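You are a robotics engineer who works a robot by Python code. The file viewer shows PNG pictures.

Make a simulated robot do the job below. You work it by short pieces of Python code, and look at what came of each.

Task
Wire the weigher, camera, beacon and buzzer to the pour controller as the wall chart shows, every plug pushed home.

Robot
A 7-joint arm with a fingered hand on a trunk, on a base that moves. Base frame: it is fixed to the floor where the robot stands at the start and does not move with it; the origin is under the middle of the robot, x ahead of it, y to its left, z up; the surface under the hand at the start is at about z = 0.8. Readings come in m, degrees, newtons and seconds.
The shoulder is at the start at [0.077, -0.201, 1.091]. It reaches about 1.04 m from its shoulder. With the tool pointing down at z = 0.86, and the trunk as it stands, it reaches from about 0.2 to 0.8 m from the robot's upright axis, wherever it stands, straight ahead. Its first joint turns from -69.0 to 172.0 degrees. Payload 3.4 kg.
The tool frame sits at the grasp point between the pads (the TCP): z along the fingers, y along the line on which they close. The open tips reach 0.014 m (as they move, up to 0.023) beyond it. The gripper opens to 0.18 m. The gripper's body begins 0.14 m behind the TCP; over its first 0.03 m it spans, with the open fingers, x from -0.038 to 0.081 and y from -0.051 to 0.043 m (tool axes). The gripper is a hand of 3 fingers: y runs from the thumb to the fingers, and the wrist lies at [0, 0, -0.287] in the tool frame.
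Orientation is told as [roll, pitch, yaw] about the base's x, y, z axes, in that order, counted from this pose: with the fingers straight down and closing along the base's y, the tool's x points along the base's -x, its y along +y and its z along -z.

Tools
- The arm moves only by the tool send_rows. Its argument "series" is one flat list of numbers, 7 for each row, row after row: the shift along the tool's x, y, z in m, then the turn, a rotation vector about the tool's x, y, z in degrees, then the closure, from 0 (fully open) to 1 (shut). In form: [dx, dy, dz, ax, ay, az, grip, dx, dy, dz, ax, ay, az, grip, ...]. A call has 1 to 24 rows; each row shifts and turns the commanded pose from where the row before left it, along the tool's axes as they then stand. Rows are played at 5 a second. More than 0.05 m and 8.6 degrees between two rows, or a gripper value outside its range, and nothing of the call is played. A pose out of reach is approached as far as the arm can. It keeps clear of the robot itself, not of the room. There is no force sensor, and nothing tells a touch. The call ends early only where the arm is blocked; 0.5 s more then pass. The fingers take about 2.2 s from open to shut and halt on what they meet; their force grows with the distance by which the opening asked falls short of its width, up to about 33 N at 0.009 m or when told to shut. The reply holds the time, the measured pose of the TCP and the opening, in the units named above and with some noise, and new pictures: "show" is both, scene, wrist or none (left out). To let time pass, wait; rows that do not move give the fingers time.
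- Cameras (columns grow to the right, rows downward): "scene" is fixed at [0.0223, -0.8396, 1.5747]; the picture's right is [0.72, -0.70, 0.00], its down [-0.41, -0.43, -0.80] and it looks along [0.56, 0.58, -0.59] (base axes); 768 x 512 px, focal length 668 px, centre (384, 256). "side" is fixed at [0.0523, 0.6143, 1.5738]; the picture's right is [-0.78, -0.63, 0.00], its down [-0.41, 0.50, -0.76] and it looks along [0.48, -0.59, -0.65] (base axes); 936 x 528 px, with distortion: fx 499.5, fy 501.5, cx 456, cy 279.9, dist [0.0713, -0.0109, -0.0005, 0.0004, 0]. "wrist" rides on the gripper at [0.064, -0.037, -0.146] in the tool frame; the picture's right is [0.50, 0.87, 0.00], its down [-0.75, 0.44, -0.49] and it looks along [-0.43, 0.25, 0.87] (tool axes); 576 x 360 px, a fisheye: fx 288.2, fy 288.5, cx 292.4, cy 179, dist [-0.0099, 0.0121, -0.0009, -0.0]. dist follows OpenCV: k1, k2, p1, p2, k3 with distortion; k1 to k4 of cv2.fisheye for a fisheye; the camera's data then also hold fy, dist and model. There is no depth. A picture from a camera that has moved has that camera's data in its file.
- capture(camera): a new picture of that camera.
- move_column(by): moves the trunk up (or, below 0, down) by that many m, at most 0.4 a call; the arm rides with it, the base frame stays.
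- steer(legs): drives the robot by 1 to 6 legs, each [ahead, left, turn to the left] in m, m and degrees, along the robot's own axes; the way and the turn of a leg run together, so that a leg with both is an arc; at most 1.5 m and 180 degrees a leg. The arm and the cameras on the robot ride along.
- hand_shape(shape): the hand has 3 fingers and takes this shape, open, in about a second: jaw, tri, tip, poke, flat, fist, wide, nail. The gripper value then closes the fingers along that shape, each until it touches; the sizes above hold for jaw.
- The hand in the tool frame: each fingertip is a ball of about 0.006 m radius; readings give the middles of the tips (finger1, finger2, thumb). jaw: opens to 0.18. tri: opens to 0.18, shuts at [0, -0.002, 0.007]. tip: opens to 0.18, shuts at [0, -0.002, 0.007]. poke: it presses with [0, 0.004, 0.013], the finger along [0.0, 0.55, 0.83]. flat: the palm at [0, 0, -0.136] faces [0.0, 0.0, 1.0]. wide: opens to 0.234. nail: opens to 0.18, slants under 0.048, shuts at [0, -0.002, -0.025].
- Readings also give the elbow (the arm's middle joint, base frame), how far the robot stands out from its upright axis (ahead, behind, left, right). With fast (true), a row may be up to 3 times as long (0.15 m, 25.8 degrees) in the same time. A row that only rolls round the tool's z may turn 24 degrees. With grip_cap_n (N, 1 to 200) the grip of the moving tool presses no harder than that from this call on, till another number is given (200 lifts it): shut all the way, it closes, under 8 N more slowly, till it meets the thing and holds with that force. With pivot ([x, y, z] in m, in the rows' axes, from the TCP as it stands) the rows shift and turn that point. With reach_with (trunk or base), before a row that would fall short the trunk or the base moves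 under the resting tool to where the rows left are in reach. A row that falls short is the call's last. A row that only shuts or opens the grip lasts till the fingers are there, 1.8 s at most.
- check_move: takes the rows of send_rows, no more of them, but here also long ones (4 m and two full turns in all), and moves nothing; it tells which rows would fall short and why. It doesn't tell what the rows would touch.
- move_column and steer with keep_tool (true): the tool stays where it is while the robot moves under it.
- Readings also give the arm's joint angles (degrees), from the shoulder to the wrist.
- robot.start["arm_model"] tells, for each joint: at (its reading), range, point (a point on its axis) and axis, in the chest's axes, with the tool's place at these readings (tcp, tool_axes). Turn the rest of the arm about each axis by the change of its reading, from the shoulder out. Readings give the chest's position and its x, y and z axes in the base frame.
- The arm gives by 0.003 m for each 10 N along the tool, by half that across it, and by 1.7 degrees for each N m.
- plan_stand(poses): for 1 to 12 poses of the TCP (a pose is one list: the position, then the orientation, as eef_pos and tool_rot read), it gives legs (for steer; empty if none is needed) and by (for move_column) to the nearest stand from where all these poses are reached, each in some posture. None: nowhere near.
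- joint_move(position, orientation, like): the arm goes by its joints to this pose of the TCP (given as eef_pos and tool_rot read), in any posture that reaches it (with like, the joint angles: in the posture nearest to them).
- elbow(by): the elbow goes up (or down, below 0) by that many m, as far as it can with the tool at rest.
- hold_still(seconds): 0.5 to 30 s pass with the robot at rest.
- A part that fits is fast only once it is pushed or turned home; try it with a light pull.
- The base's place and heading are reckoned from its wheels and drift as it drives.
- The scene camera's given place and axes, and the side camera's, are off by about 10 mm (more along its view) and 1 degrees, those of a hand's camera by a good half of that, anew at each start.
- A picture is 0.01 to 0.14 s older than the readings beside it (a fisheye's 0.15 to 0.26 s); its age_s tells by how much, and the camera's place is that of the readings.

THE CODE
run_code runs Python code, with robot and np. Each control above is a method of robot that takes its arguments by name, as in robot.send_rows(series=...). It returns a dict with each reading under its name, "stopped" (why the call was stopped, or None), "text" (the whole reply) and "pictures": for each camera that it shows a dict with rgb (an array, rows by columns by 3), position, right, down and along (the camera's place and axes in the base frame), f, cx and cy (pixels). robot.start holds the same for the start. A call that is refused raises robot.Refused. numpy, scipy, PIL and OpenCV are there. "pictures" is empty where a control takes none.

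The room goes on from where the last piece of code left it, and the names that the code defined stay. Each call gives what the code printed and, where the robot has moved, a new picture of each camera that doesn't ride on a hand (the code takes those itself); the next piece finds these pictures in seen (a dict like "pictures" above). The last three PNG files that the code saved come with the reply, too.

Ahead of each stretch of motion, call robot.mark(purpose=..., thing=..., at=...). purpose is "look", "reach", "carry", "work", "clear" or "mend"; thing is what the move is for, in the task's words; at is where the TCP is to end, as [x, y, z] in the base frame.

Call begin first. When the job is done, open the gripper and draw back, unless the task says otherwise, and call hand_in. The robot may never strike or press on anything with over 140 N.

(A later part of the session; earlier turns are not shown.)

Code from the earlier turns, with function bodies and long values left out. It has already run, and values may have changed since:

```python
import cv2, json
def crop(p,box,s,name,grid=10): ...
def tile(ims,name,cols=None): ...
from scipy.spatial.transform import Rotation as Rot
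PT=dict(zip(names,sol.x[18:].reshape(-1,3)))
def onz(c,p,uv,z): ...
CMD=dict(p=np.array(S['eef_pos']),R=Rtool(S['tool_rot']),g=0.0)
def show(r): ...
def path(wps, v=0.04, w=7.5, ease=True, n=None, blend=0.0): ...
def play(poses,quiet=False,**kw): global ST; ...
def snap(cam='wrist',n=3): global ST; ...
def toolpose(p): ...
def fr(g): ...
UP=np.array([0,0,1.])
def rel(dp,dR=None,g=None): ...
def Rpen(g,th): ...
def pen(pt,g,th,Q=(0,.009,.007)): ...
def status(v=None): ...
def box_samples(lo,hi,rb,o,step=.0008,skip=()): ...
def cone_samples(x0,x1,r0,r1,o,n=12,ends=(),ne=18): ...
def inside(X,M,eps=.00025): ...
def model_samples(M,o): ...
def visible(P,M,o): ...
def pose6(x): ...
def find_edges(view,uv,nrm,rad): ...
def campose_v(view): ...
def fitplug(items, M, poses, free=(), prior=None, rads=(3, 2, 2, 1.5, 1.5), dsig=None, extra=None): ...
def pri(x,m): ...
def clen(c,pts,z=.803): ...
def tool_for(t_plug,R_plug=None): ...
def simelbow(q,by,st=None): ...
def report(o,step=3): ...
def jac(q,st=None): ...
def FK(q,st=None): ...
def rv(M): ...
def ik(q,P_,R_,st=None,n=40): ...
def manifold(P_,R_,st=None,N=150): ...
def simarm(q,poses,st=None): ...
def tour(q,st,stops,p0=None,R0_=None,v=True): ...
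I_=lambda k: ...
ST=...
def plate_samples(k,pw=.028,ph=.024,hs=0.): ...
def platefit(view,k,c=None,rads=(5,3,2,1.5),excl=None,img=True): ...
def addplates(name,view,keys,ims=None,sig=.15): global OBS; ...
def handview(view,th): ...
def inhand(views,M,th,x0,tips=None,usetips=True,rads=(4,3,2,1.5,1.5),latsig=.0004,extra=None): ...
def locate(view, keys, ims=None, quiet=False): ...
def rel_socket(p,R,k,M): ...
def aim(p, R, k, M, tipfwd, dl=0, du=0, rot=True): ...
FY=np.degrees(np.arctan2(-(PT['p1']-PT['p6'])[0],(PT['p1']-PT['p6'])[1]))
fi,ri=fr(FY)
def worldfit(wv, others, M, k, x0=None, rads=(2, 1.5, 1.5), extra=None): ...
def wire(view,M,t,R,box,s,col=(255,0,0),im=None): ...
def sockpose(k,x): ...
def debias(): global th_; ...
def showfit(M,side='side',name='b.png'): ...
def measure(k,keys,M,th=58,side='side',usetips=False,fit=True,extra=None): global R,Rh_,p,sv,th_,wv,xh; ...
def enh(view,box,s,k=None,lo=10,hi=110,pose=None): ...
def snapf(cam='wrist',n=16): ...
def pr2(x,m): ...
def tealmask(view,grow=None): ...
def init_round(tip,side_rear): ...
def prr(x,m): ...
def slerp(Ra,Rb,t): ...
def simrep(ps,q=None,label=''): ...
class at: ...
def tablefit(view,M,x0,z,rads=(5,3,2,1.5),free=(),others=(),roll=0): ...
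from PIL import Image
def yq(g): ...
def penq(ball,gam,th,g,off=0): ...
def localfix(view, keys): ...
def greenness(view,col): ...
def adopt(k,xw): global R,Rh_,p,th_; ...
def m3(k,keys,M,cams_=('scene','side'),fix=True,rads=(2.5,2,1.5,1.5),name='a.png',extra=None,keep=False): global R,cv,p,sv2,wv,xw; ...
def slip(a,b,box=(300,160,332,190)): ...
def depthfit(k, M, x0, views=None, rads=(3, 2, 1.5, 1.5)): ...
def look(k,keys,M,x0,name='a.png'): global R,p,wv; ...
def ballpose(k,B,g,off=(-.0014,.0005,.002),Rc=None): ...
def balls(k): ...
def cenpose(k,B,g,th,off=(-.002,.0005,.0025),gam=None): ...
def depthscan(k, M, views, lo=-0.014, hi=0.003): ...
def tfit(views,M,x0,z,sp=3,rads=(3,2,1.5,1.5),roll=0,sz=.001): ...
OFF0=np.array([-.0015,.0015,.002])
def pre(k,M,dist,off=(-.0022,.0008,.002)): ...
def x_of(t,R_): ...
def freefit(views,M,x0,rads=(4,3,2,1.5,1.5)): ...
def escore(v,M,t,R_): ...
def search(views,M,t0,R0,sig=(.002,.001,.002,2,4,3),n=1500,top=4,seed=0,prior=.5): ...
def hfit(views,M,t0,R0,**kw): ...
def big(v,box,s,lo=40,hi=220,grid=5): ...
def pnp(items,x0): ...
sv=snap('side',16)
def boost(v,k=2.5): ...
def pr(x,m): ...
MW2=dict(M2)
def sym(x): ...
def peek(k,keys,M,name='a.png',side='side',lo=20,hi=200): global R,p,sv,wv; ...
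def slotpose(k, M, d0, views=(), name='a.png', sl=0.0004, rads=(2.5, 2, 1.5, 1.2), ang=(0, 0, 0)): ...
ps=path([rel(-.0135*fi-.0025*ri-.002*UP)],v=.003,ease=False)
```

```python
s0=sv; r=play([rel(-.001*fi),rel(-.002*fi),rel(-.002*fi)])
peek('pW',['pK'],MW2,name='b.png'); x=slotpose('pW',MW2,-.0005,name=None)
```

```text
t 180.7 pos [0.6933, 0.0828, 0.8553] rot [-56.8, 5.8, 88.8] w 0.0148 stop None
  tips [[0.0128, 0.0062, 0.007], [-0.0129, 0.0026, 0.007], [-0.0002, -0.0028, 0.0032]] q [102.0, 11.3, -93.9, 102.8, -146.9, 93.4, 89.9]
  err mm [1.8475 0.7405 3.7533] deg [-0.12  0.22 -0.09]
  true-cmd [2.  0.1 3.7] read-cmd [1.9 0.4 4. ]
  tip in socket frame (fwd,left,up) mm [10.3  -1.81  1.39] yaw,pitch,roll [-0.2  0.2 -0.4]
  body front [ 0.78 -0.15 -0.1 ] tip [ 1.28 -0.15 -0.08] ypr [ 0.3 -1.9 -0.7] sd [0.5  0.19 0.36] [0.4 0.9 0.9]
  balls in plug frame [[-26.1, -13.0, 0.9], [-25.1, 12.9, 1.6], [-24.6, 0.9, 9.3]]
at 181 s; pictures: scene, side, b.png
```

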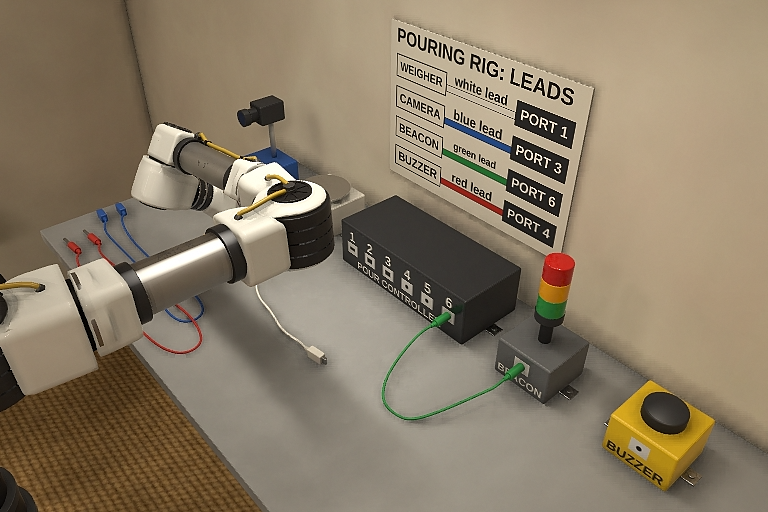

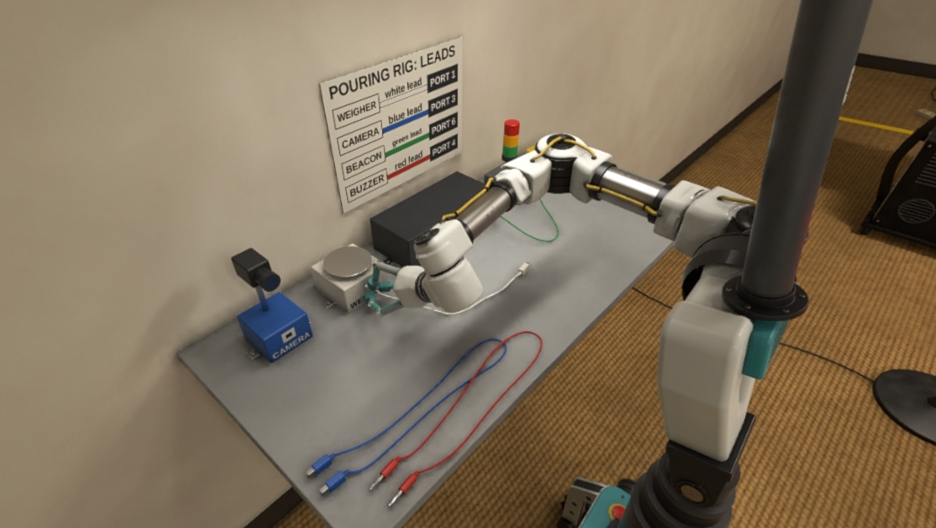

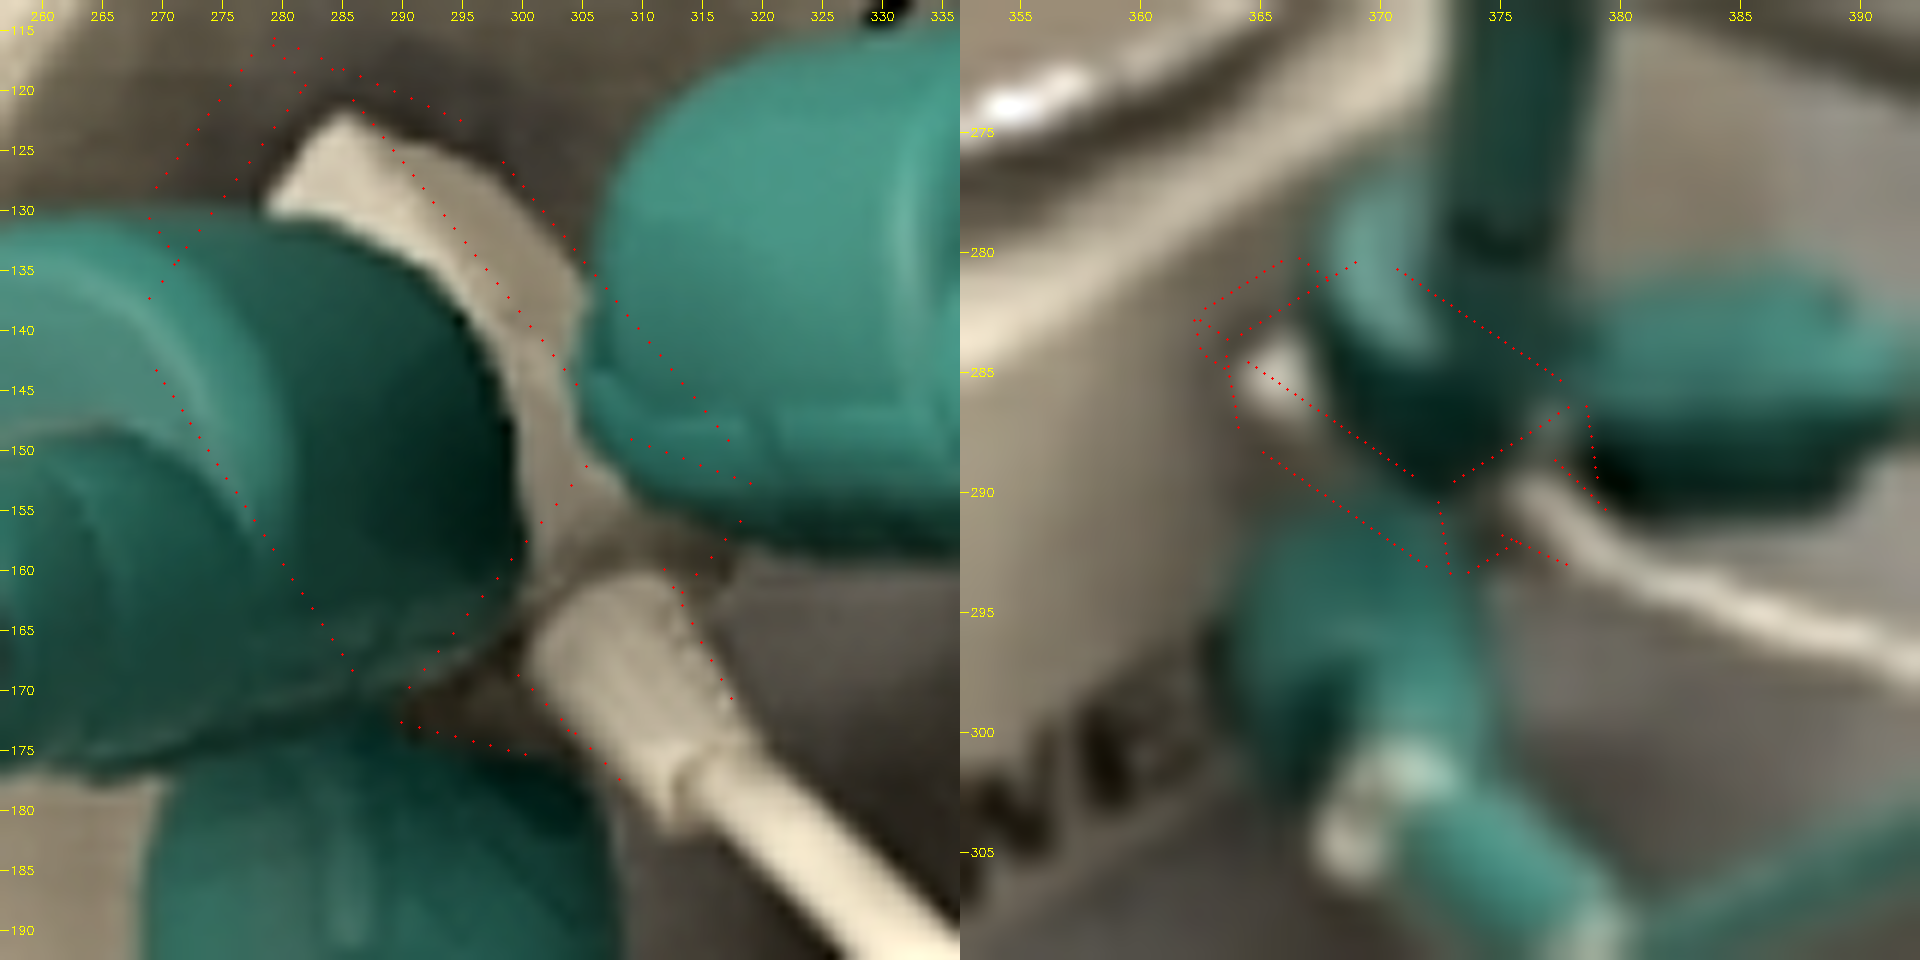

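```python
cv=snap('scene',12); sv=snap('side',12)
tile([crop(cv,[285,325,345,385],15,None,5),crop(sv,[500,248,545,293],20,None,5)],'a.png')
```

```text
at 181 s; pictures: a.png
```

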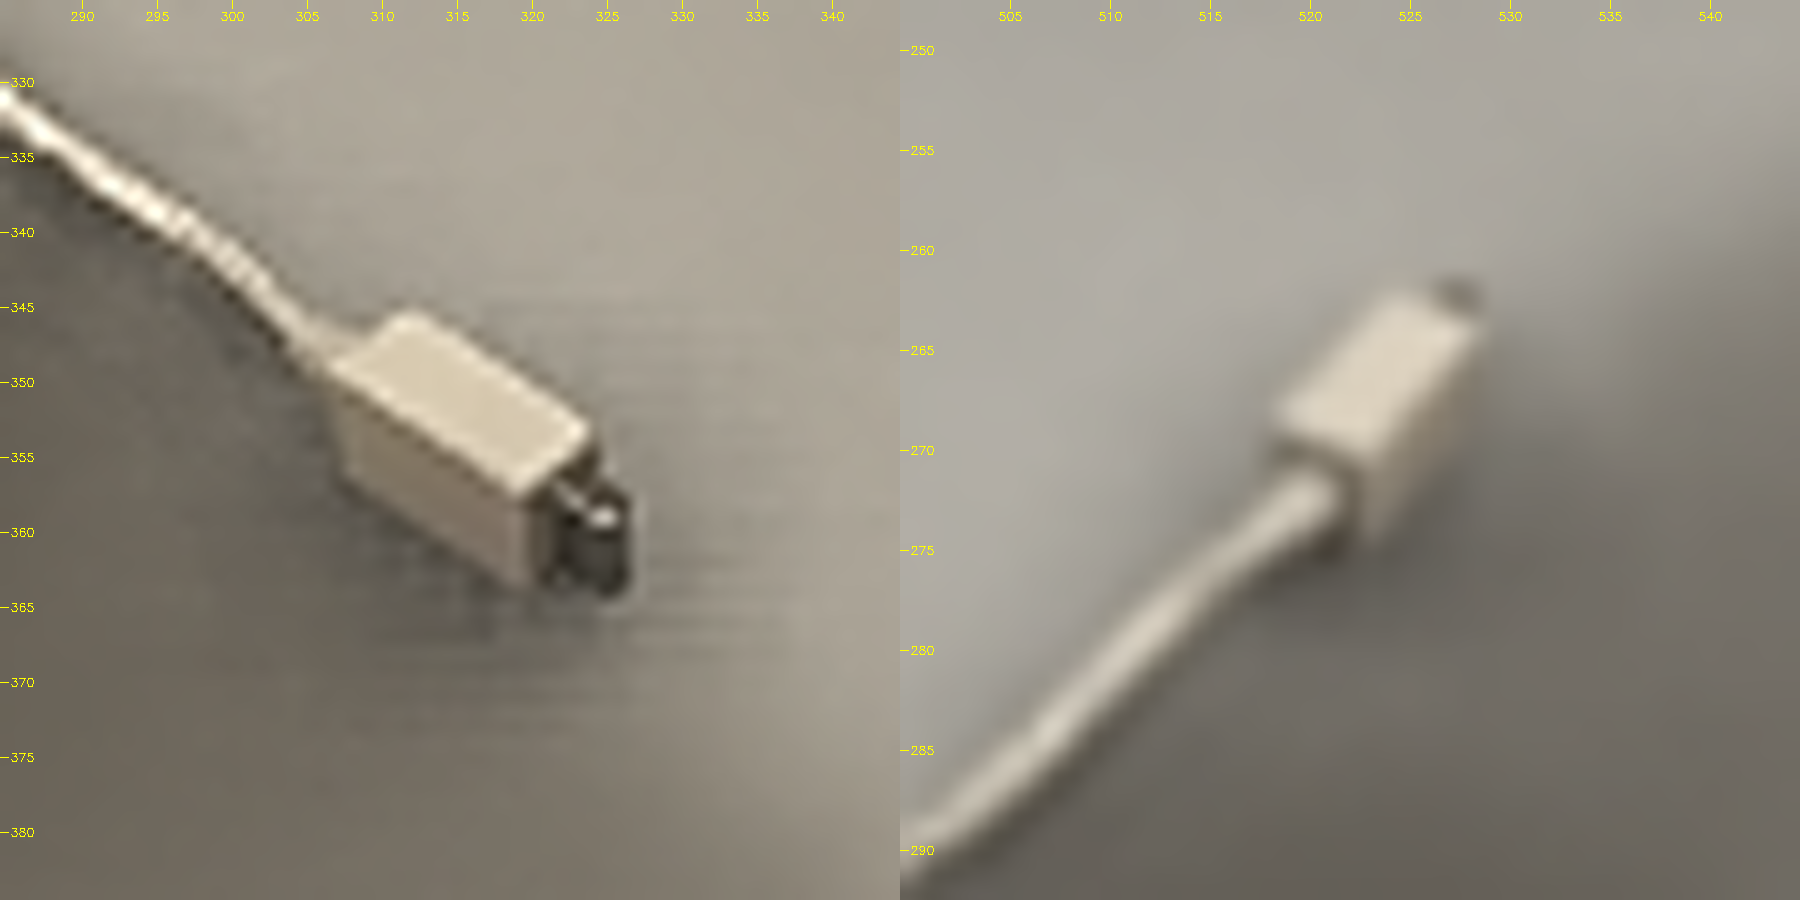

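```python
a=onz('scene',cv,np.array([321.5,355.5]),.818); b=onz('scene',cv,np.array([309.5,347.5]),.818); yaw=np.degrees(np.arctan2(*(a-b)[[1,0]])); print(a,b,yaw)
xb,ims=tfit([cv,sv],MW2,np.r_[a[:2],.809,yaw,0,90],.809,sp=1,roll=90); tile(ims,'a.png')
```

```text
[ 0.504  -0.2371  0.818 ] [ 0.502  -0.2095  0.818 ] -85.89215454657995
  plug [  0.5049  -0.2376   0.8097 -86.0793   0.213   93.2174] sd [0.25 0.31 0.37] [0.6 0.7 0.9]
at 181 s; pictures: a.png
```

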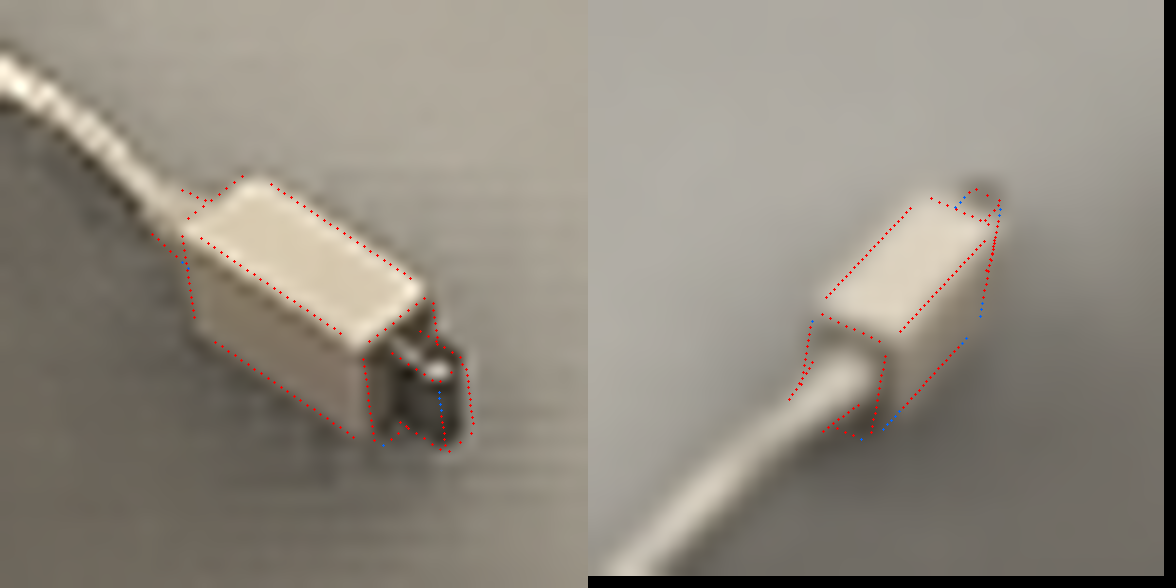

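```python
for gam,th in ((-86,54),(-86,45),(-60,54),(-45,54)):
    tg=penq([.518,-.213,.806],gam,th,.9); print(gam,th); manifold(tg[0],tg[1],N=120)
```

```text
-86 54
   [ 114.   18. -119.   98.  -98.  115.  161.] [ 0.45 -0.29  1.16] margin 0.0
   [ 115.   19. -121.  120.   92. -115.    4.] [ 0.45 -0.3   1.16] margin 0.0
   [ 124.   12. -131.  120.   98. -102.    3.] [ 0.44 -0.26  1.22] margin 13.0
   [ 133.    0. -147.   98.  -76.   88.  159.] [ 0.42 -0.18  1.27] margin 0.0
-86 45
   [ 111.   26. -110.  101. -101.  115.  158.] [ 0.44 -0.34  1.14] margin 0.0
   [ 112.   28. -113.  124.   88. -115.    0.] [ 0.43 -0.35  1.14] margin 0.0
   [ 120.   22. -122.  101.  -93.  105.  159.] [ 0.43 -0.32  1.19] margin 10.0
   [ 126.   20. -128.  124.   96.  -99.   -0.] [ 0.43 -0.31  1.23] margin 16.0
   [ 137.    6. -147.  102.  -74.   81.  156.] [ 0.41 -0.22  1.29] margin 0.0
-60 54
   [ 113.   24. -115.  118. -115.  115.  151.] [ 0.44 -0.33  1.15] margin 0.0
   [ 115.   25. -125.  138.   70. -115.   -6.] [ 0.44 -0.34  1.16] margin 0.0
-45 54
   [ 122.   23. -124.  129. -119.  105.  150.] [ 0.43 -0.32  1.2 ] margin 10.0
at 181 s; pictures: none, as the robot has not moved
```

```python
tB,RB=pose6(xb); fb,rb_=fr(xb[3]); gam=xb[3]
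def tip_poses(t,gam,th,half,g=.75,sep=None,along=-.017,zt=.8,off=0,side=1):
    # right finger (side=1) beside the plug's right face, then roll it over to the left
    f,r_=fr(gam); sep=sep or (((1-g)*.18+.012)/2*.866); b0=np.r_[(t+along*f+side*(half+.0062+.0027)*r_)[:2],zt+.0085]
    return [penq(b0-side*(sep+a*1e-3)*r_+u*1e-3*UP,gam,th,g,off) for a,u in ((0,0),(3,1.5),(14,11),(21,12),(23,22))]
tp=tip_poses(tB,gam,54,.006,off=OFF0)
rel0=[rel([0,0,0],g=.9),rel([0,0,0],g=.83)]
for by in (0,.1,.15,.2):
    with at(rel0[-1]): p1=path([(CMD['p']-.03*fi+.035*UP,Rpen(FY-3,54),.8)],v=.015)
    q=simarm(ST['joint angles'],p1)[-1][0]; q=simelbow(q,by) if by else q; print(by,q.round())
    with at(p1[-1]): p2=path([(np.array([.56,-.12,.89]),Rpen(-55,52),.75),(tp[0][0]+.025*UP,tp[0][1],.75),tp[0]],v=.03,w=6,blend=1.5)
    q=simrep(p2,q,'  reach')
    with at(p2[-1]): p3=path(tp[1:]+[penq([.518,-.213,.806],gam,54,.9),(np.array([.56,-.17,.865]),Rpen(-65,54),.9),(np.array([.63,-.09,.87]),Rpen(-12,56),.9),(PT['p1']-.03*fi+.008*UP,Rpen(FY,57),.9)],v=.02,w=6)
    q=simrep(p3,q,'  carry')
```

```text
0 [ 103.   11.  -88.  106. -142.  100.   96.]
  reach 17 rows end [ 116.   19. -122.  100.  -96.  113.  161.] elb [ 0.44 -0.3   1.17] low 1.1 marg [49. 34. 25. 36. 22.  0. 11.] err 0.0 dq 9.0
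  carry 22 rows end [ 130.   25. -127.  120. -140.   70.  116.] elb [ 0.41 -0.34  1.24] low 1.17 marg [39. 37. 20. 20. 24.  1. 12.] err 0.0 dq 4.0
0.1 [ 119.    7. -106.  104. -128.   87.  108.]
  reach 17 rows end [ 116.   19. -121.  100.  -97.  114.  161.] elb [ 0.44 -0.3   1.17] low 1.17 marg [49. 30. 26. 36. 36.  0. 11.] err 0.0 dq 4.0
  carry 22 rows end [ 129.   25. -126.  120. -140.   71.  116.] elb [ 0.41 -0.34  1.24] low 1.17 marg [40. 38. 21. 19. 24.  1. 12.] err 0.0 dq 4.0
0.15 [ 127.    3. -114.  103. -122.   79.  114.]
  reach 17 rows end [ 118.   18. -124.  100.  -95.  111.  161.] elb [ 0.44 -0.29  1.18] low 1.18 marg [42. 26. 23. 37. 43.  3. 11.] err 0.0 dq 4.0
  carry 22 rows end [ 131.   24. -128.  120. -139.   69.  118.] elb [ 0.41 -0.33  1.25] low 1.18 marg [38. 36. 19. 20. 25.  3. 11.] err 0.0 dq 4.0
0.2 [ 137.   -3. -124.  102. -115.   69.  121.]
  reach 17 rows end [ 129.    9. -139.  100.  -83.   96.  161.] elb [ 0.43 -0.24  1.25] low 1.25 marg [32. 20.  8. 37. 50. 18. 11.] err 0.0 dq 3.0
  carry 22 rows end [ 140.   13. -140.  119. -137.   61.  131.] elb [ 0.39 -0.26  1.31] low 1.24 marg [28. 28.  7. 20. 27. 18. 12.] err 0.0 dq 5.0
at 181 s; pictures: none, as the robot has not moved
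```

```python
robot.mark(purpose='clear',thing='white lead plug in the weigher',at=[float(x) for x in CMD['p']-.03*fi+.035*UP])
with at(rel0[-1]): p1=path([(CMD['p']-.03*fi+.035*UP,Rpen(FY-3,54),.8)],v=.015)
r=play(rel0+p1,quiet=True)
wA=snap(n=6)
robot.mark(purpose='reach',thing='second plug of the white lead',at=[float(x) for x in tp[0][0]])
ST=robot.elbow(by=.17); show(ST); print(ST['elbow'])
p2=path([(np.array([.56,-.12,.885]),Rpen(-55,52),.75),(tp[0][0]+.022*UP,tp[0][1],.75)],v=.03,w=6.5,blend=1.5); simrep(p2)
r=play(p2+[p2[-1]]*2)
wv=snap(n=8); off=toolpose(wv)[0]-CMD['p']; print('off',off*1e3)
xb2,ims=tfit([boost(wv,1.5)],MW2,xb,.809,sp=1,sz=.0004,roll=90,rads=(5,3,2,1.5))
locate(wA,['pK'],quiet=True); tile(ims+[crop(wv,[200,60,420,300],3,None,0),crop(wA,[220,60,380,220],4,None,0)],'a.png')
```

```text
t 185.2 pos [0.6597, 0.0848, 0.8901] rot [-53.8, 0.1, 83.0] w 0.0352 stop None
  tips [[0.0214, 0.0131, 0.0065], [-0.0209, 0.0118, 0.0073], [-0.0003, -0.0243, 0.0083]] q [136.2, -2.7, -122.0, 101.9, -114.5, 70.9, 119.0]
  err mm [-1.8181  0.7574  3.5533] deg [-0.08  0.21 -0.21]
[0.4048, -0.1563, 1.296]
 15 rows end [ 130.   11. -136.  100.  -84.  100.  159.] elb [ 0.42 -0.25  1.25] low 1.25 marg [33. 21. 11. 38. 49. 15. 13.] err 0.0 dq 4.0
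t 188.7 pos [0.5139, -0.2263, 0.8486] rot [-54.2, 0.0, 3.9] w 0.043 stop None
  tips [[0.0244, 0.0153, 0.0065], [-0.0253, 0.0146, 0.0079], [0.0006, -0.0297, 0.0086]] q [130.2, 10.2, -136.2, 100.6, -83.0, 100.0, 160.1]
  err mm [-1.3335 -0.8596  3.6183] deg [-0.2  -0.01 -0.02]
off [-2.5478 -1.213   2.7616]
  plug [  0.5036  -0.2377   0.8091 -85.9347  -0.4486  88.049 ] sd [0.21 0.3  0.36] [0.4 0.6 0.7]
at 189 s; pictures: scene, side, a.png
```

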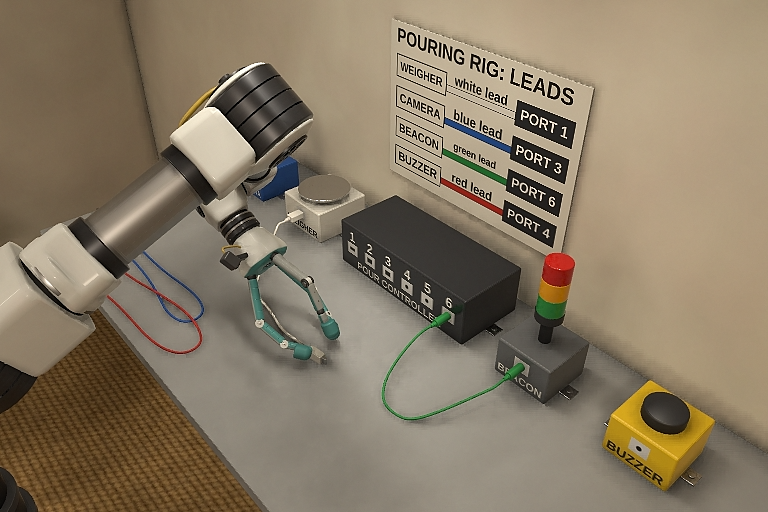

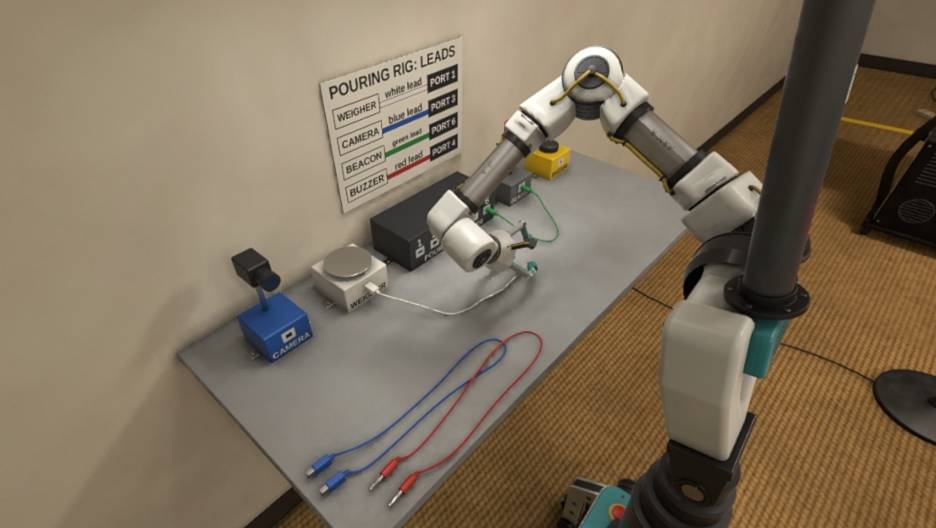

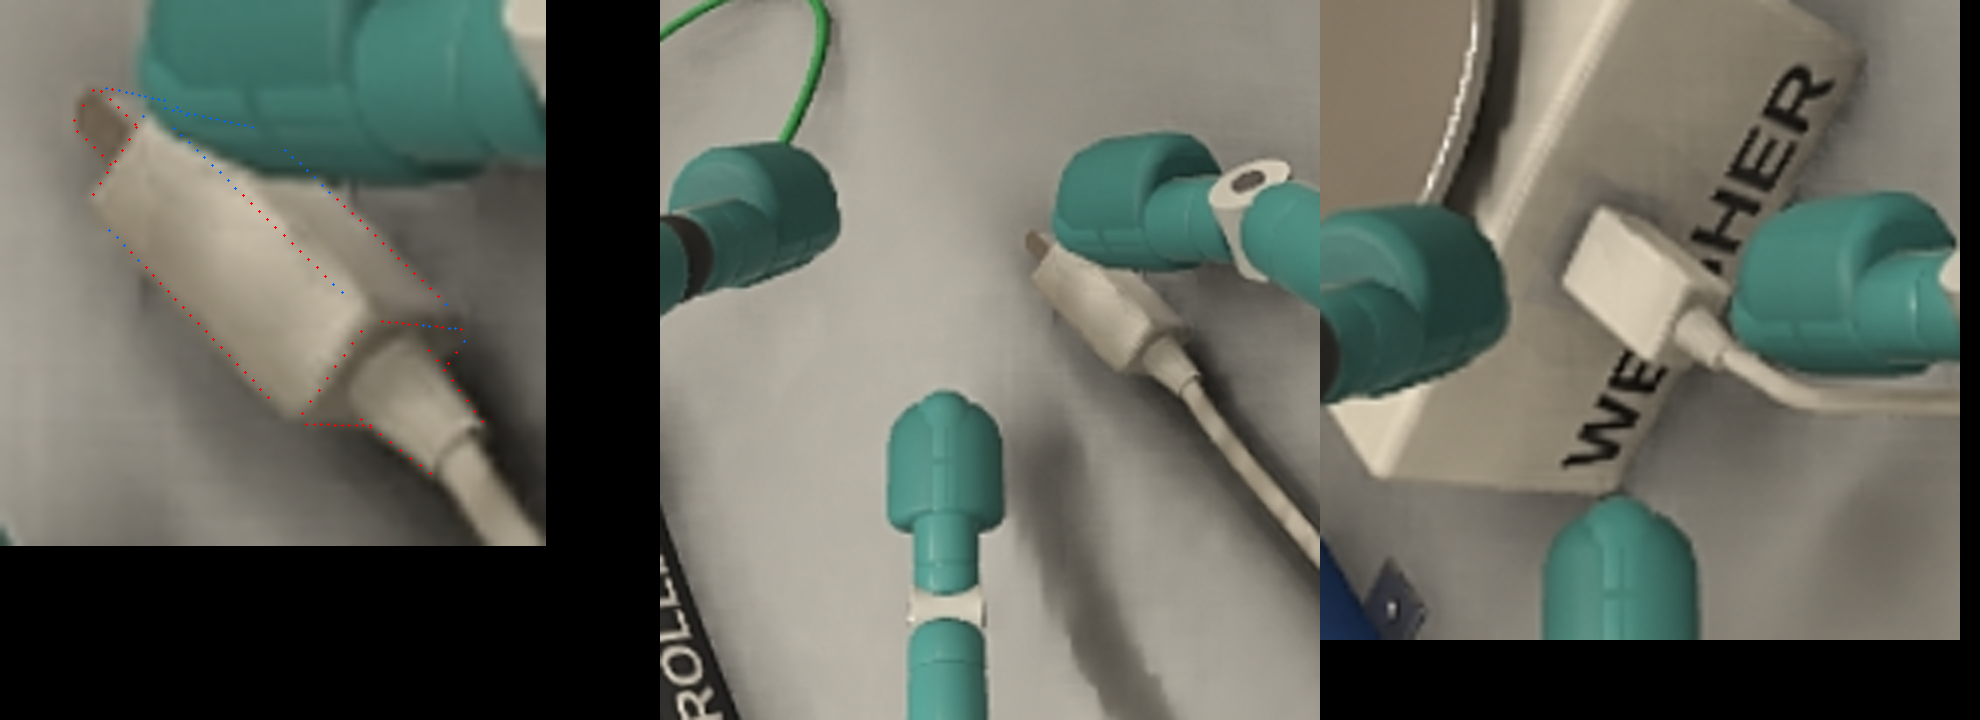

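```python
tB,RB=pose6(xb2); offg=np.array([-.002,-.001,.0026]); tp=tip_poses(tB,-86,54,.006,off=offg,zt=.8007)
ps=path([tp[0]],v=.008)
robot.mark(purpose='work',thing='tip the second white plug flat',at=[float(x) for x in tp[-1][0]])
with at(ps[-1]): ps+=path(tp[1:4]+[(tp[3][0]+np.array([.002,0,.006]),tp[3][1],.75)],v=.0035,ease=False)
r=play(ps+[ps[-1]])
wv=snap(n=8); cv=snap('scene',6); tile([crop(wv,[200,60,420,300],3,None,0),crop(cv,[285,315,365,395],9,None,10)],'a.png')
```

```text
t 191.9 pos [0.5358, -0.2207, 0.8449] rot [-54.2, 0.1, 3.8] w 0.043 stop None
  tips [[0.0244, 0.0153, 0.0065], [-0.0253, 0.0146, 0.0079], [0.0006, -0.0297, 0.0086]] q [128.8, 9.4, -136.2, 96.1, -83.7, 100.1, 157.0]
  err mm [-1.6126  0.835   3.8183] deg [-0.21  0.09 -0.2 ]
at 192 s; pictures: scene, side, a.png
```

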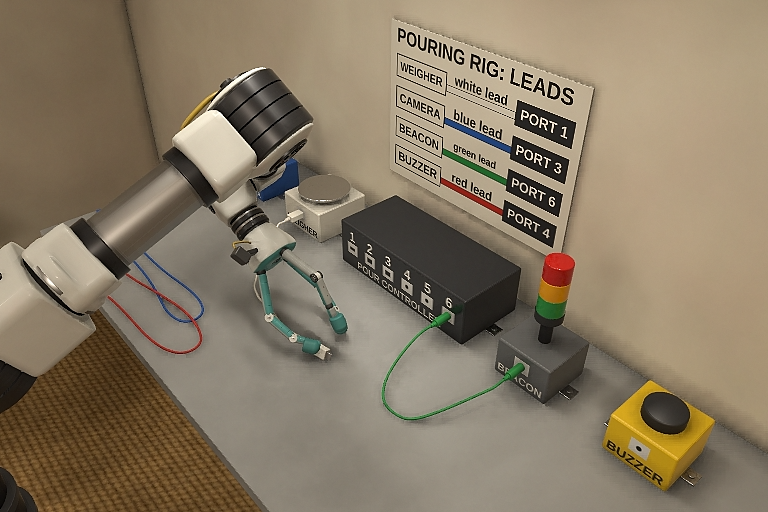

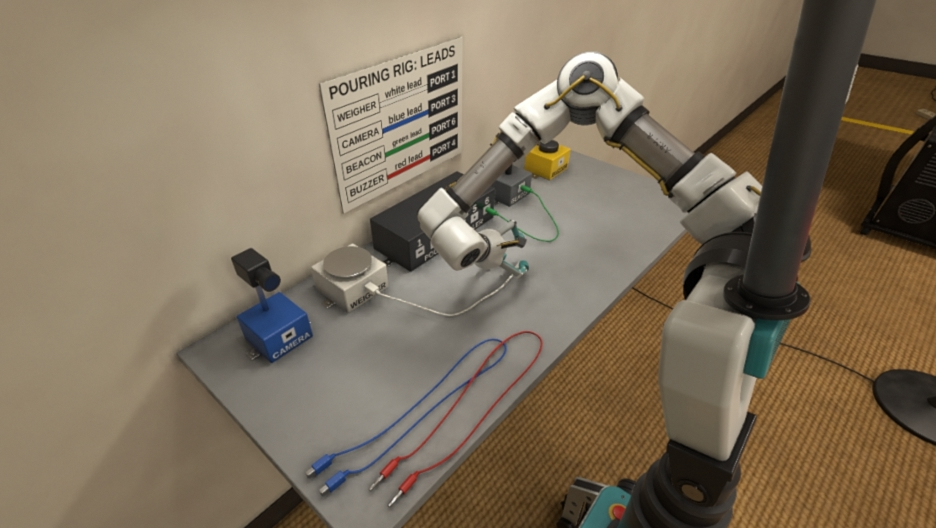

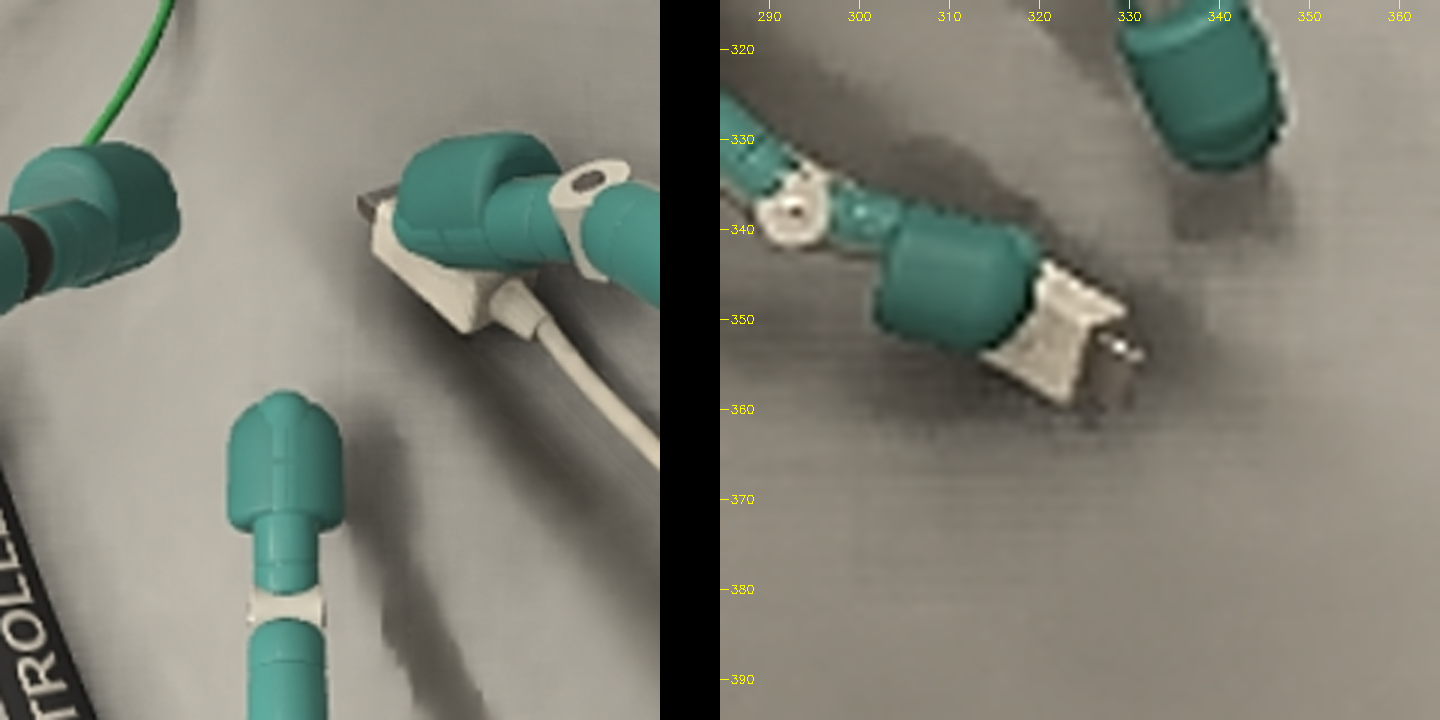

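```python
res=[]; pt_,Rt_=toolpose(wv); tpw=np.array(ST['fingertips'])@Rt_.T+pt_
c=search([wv,cv],MW2,np.array([.512,-.237,.811]),Rot.from_euler('ZYX',[-86,0,55],degrees=True).as_matrix(),sig=(.002,.003,.002,4,3,12))
x,ims=freefit([wv,cv],MW2,x_of(*c[0]),rads=(1.5,1.2)); tile(ims,'a.png'); print(tpw.round(4))
```

```text
scores [4261, 4212, 4208, 4188, 4181, 4161, 3945, 3911]
  plug [  0.5166  -0.2362   0.8112 -83.0678  -1.1888  55.4951] sd [0.16 0.2  0.25] [0.3 0.6 1.9]
[[ 0.5101 -0.2199  0.827 ]
 [ 0.5598 -0.2181  0.8267]
 [ 0.5358 -0.2463  0.8622]]
at 192 s; pictures: a.png
```

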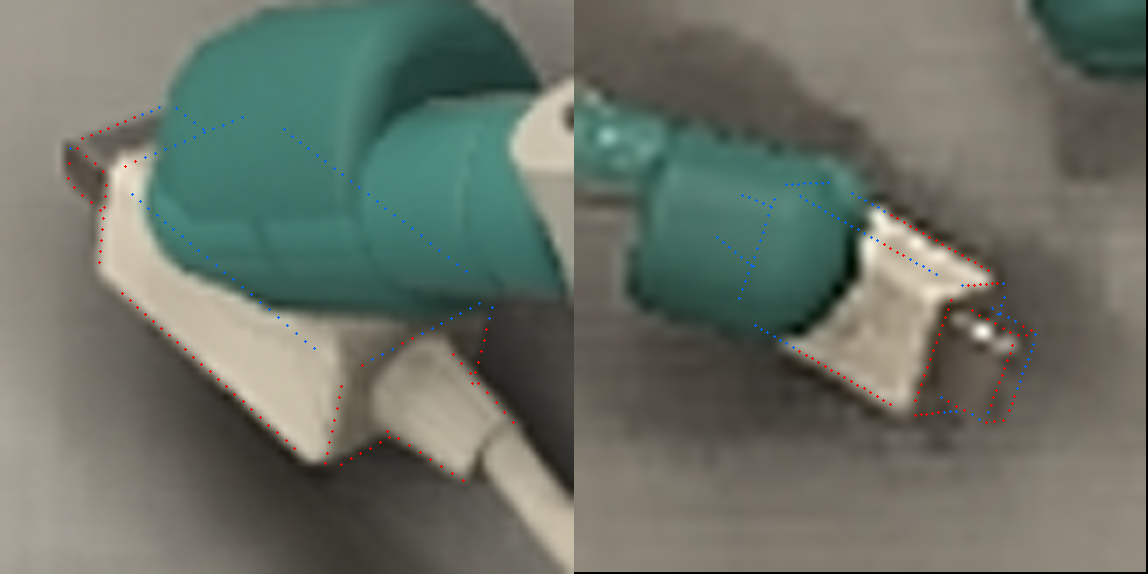

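```python
import inspect
sc=snap('scene',6); sv=snap('side',6); wv=snap('wrist',6)
Image.fromarray(cv2.resize(sc['rgb'],None,fx=2,fy=2,interpolation=cv2.INTER_CUBIC)).save('a.png')
Image.fromarray(cv2.resize(sv['rgb'],None,fx=2,fy=2,interpolation=cv2.INTER_CUBIC)).save('b.png')
Image.fromarray(cv2.resize(wv['rgb'],None,fx=3,fy=3,interpolation=cv2.INTER_CUBIC)).save('c.png')
```

```text
at 192 s; pictures: a.png, b.png, c.png
```

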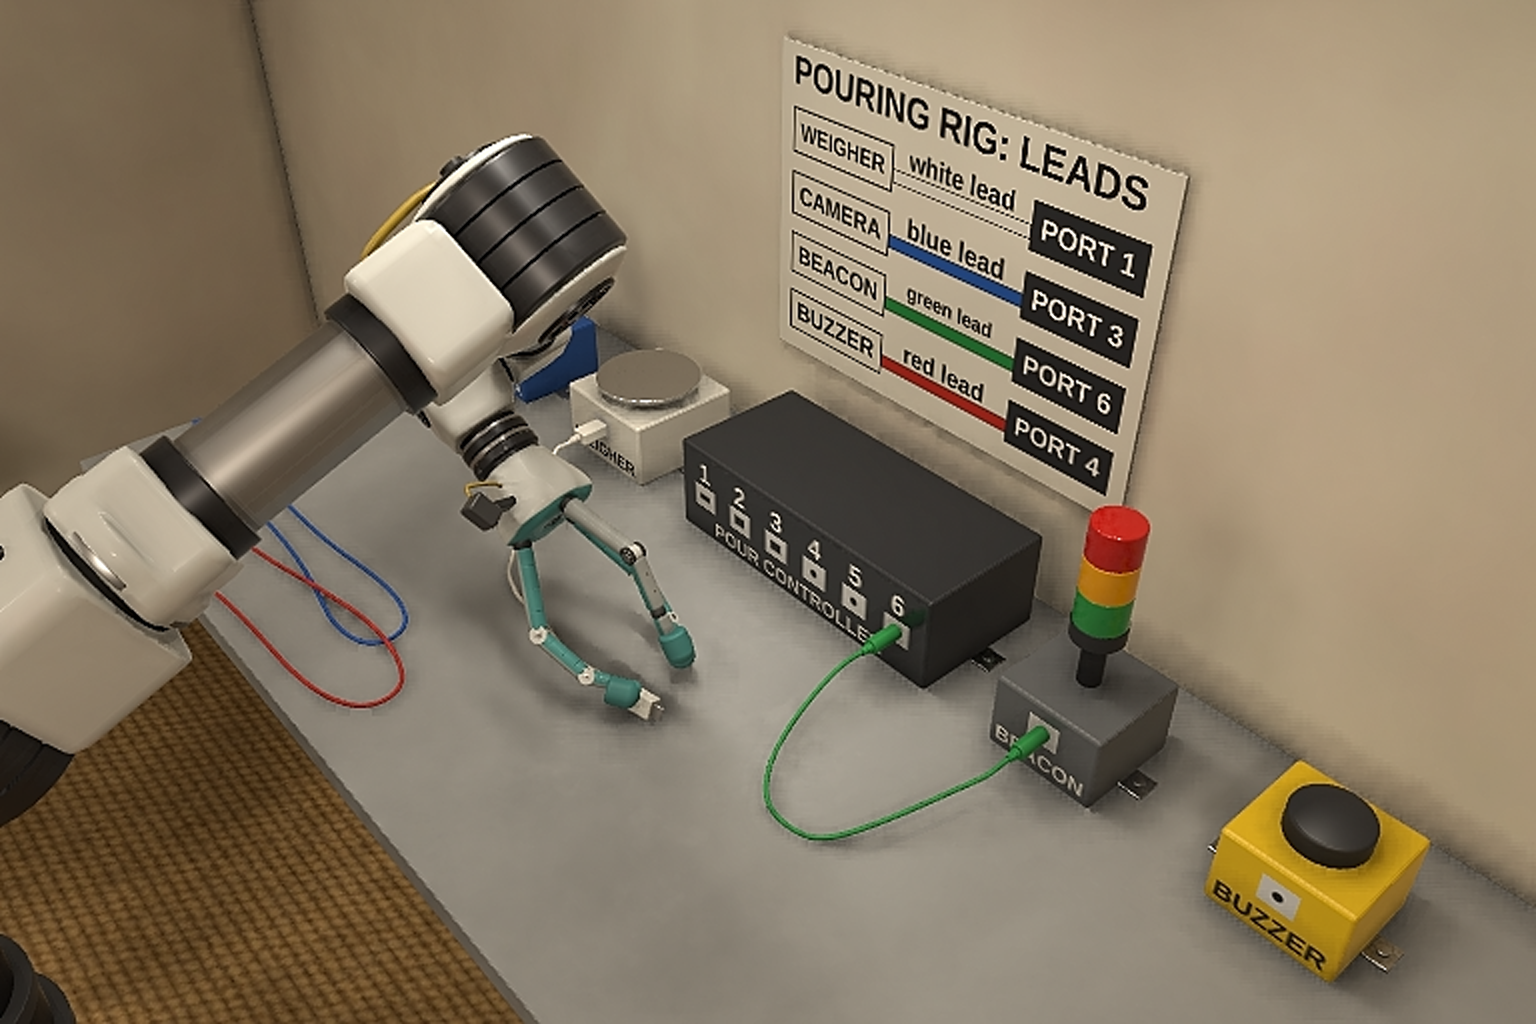

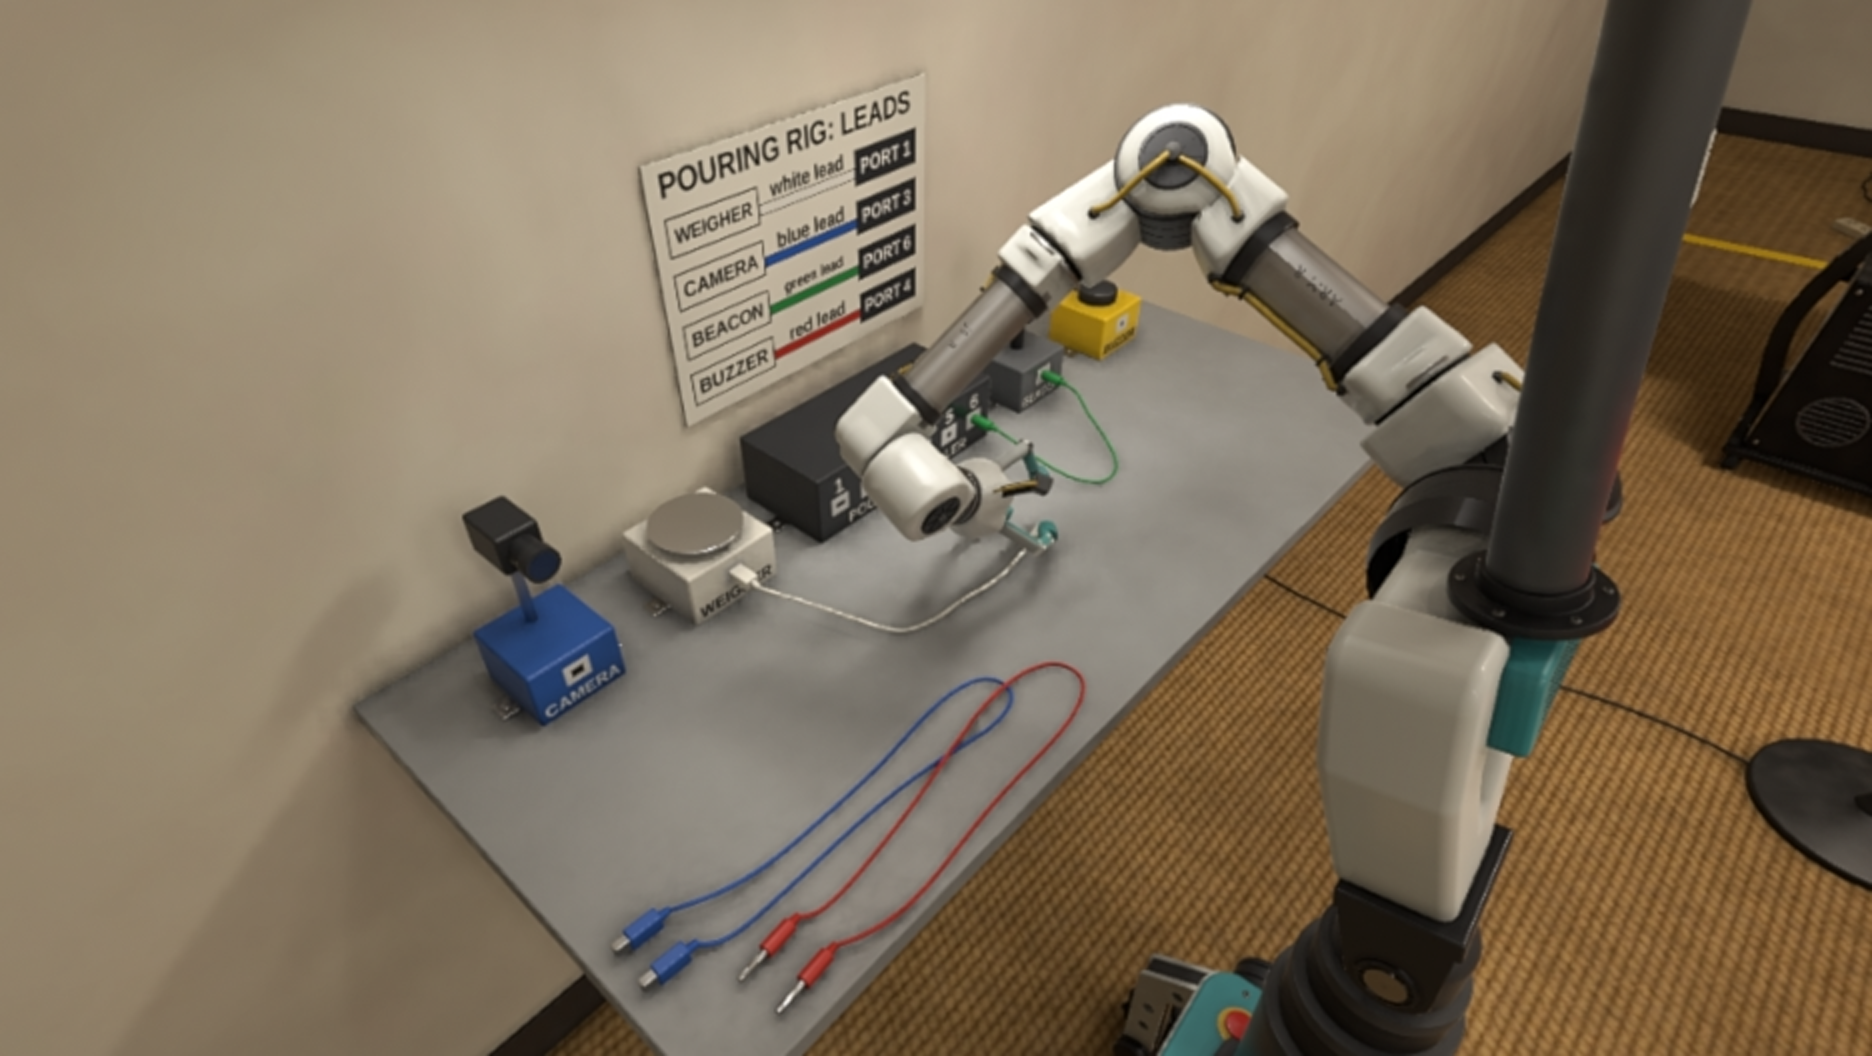

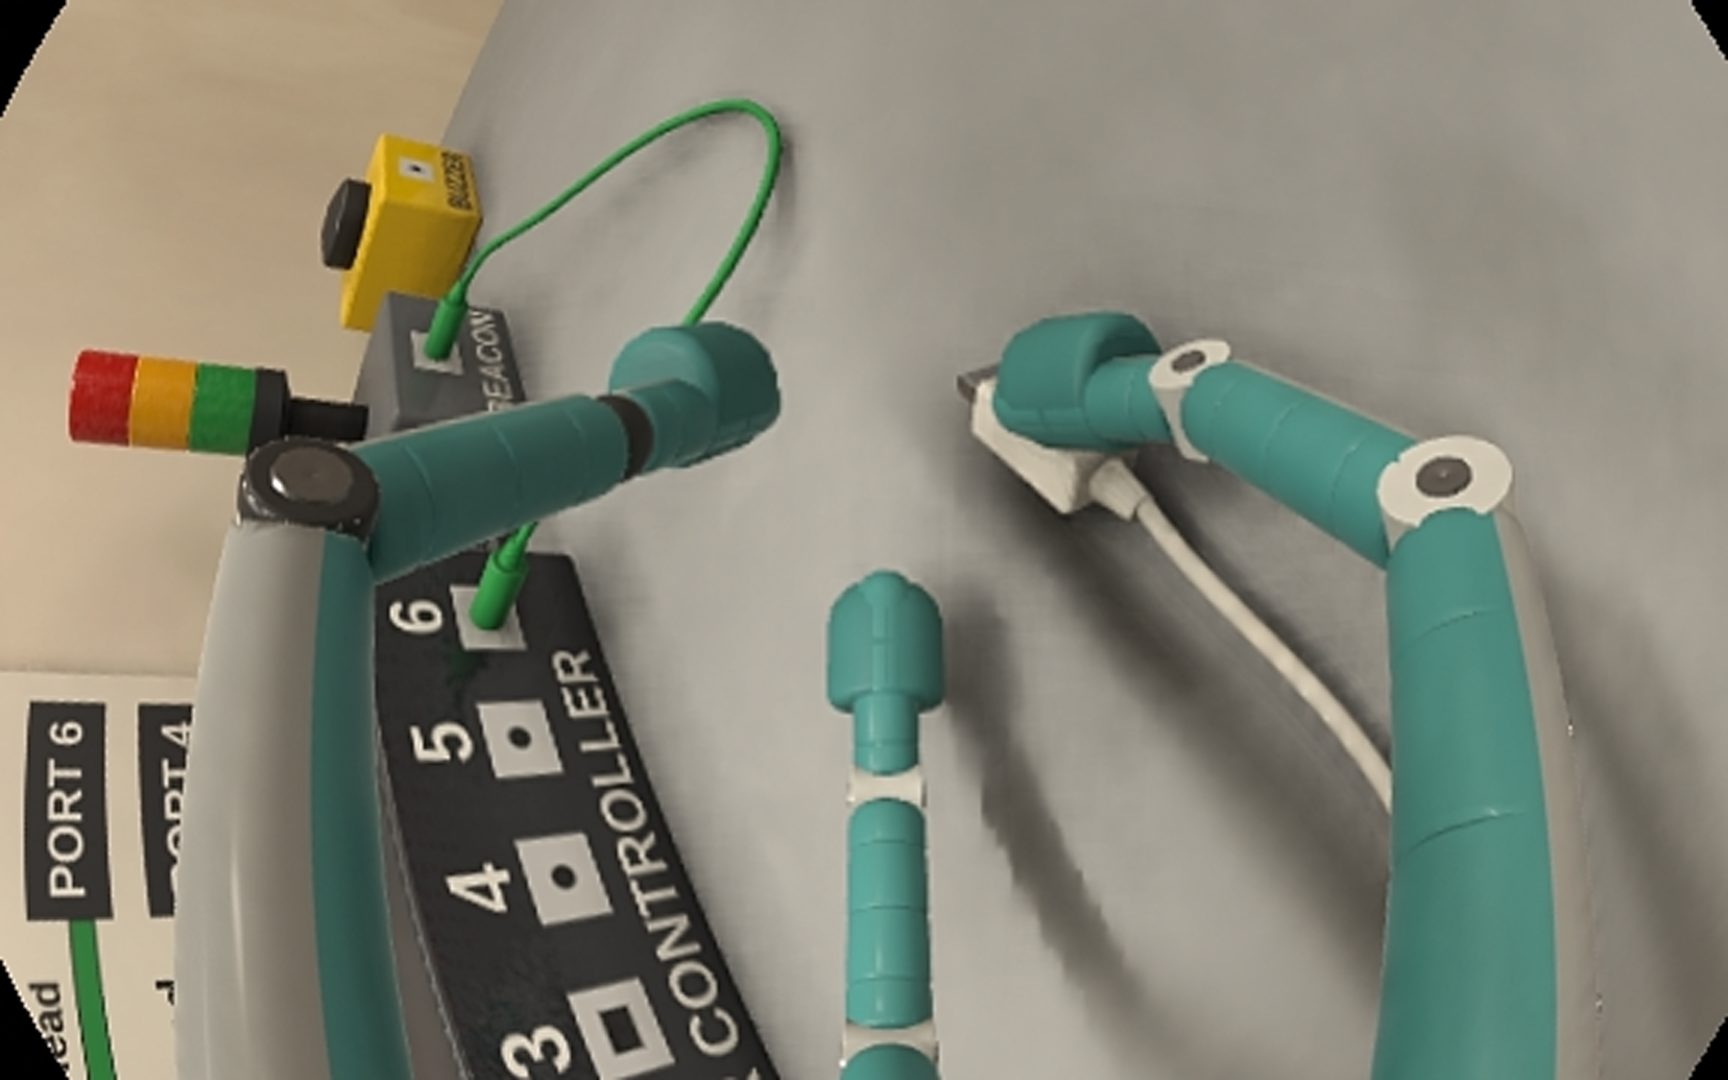

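```python
f_,r_=fr(-86)
robot.mark(purpose='work',thing='white lead plug (lay it flat)',at=[0.546,-0.22,0.839])
ps=[rel(-r_*a*1e-3+UP*u*1e-3) for a,u in ((2,0),(6,-1.5),(10,-4),(12,-6.5),(12,-6.5))]
# then over the plug's middle, fingers either side
b=np.array([0.5232,-0.2125,0.826])
pa=penq(b,-84,54,.80,offg)
ps+= [rel(-r_*.009+UP*-.002), (CMD['p']*.5+pa[0]*.5,pa[1],.77), pa]
simrep(ps)
r=play(ps)
wv=snap('wrist',6); sc=snap('scene',6)
tile([crop(wv,(220,80,420,240),5,None,0),crop(sc,(270,300,370,380),10,None,0)],'a.png')
```

```text
8 rows end [ 128.    9. -136.   99.  -85.   99.  158.] elb [ 0.43 -0.24  1.25] low 1.24 marg [41. 32. 10. 45. 79. 16. 14.] err 0.0 dq 4.0
t 194.1 pos [0.525, -0.2142, 0.8396] rot [-54.0, 0.1, 5.9] w 0.0356 stop None
  tips [[0.0214, 0.0119, 0.0064], [-0.0216, 0.0119, 0.0068], [-0.0002, -0.0237, 0.0076]] q [128.8, 8.8, -135.5, 98.8, -84.3, 99.8, 158.8]
  err mm [-0.4564 -0.2603  1.7651] deg [-0.01  0.1  -0.1 ]
at 194 s; pictures: scene, side, a.png
```

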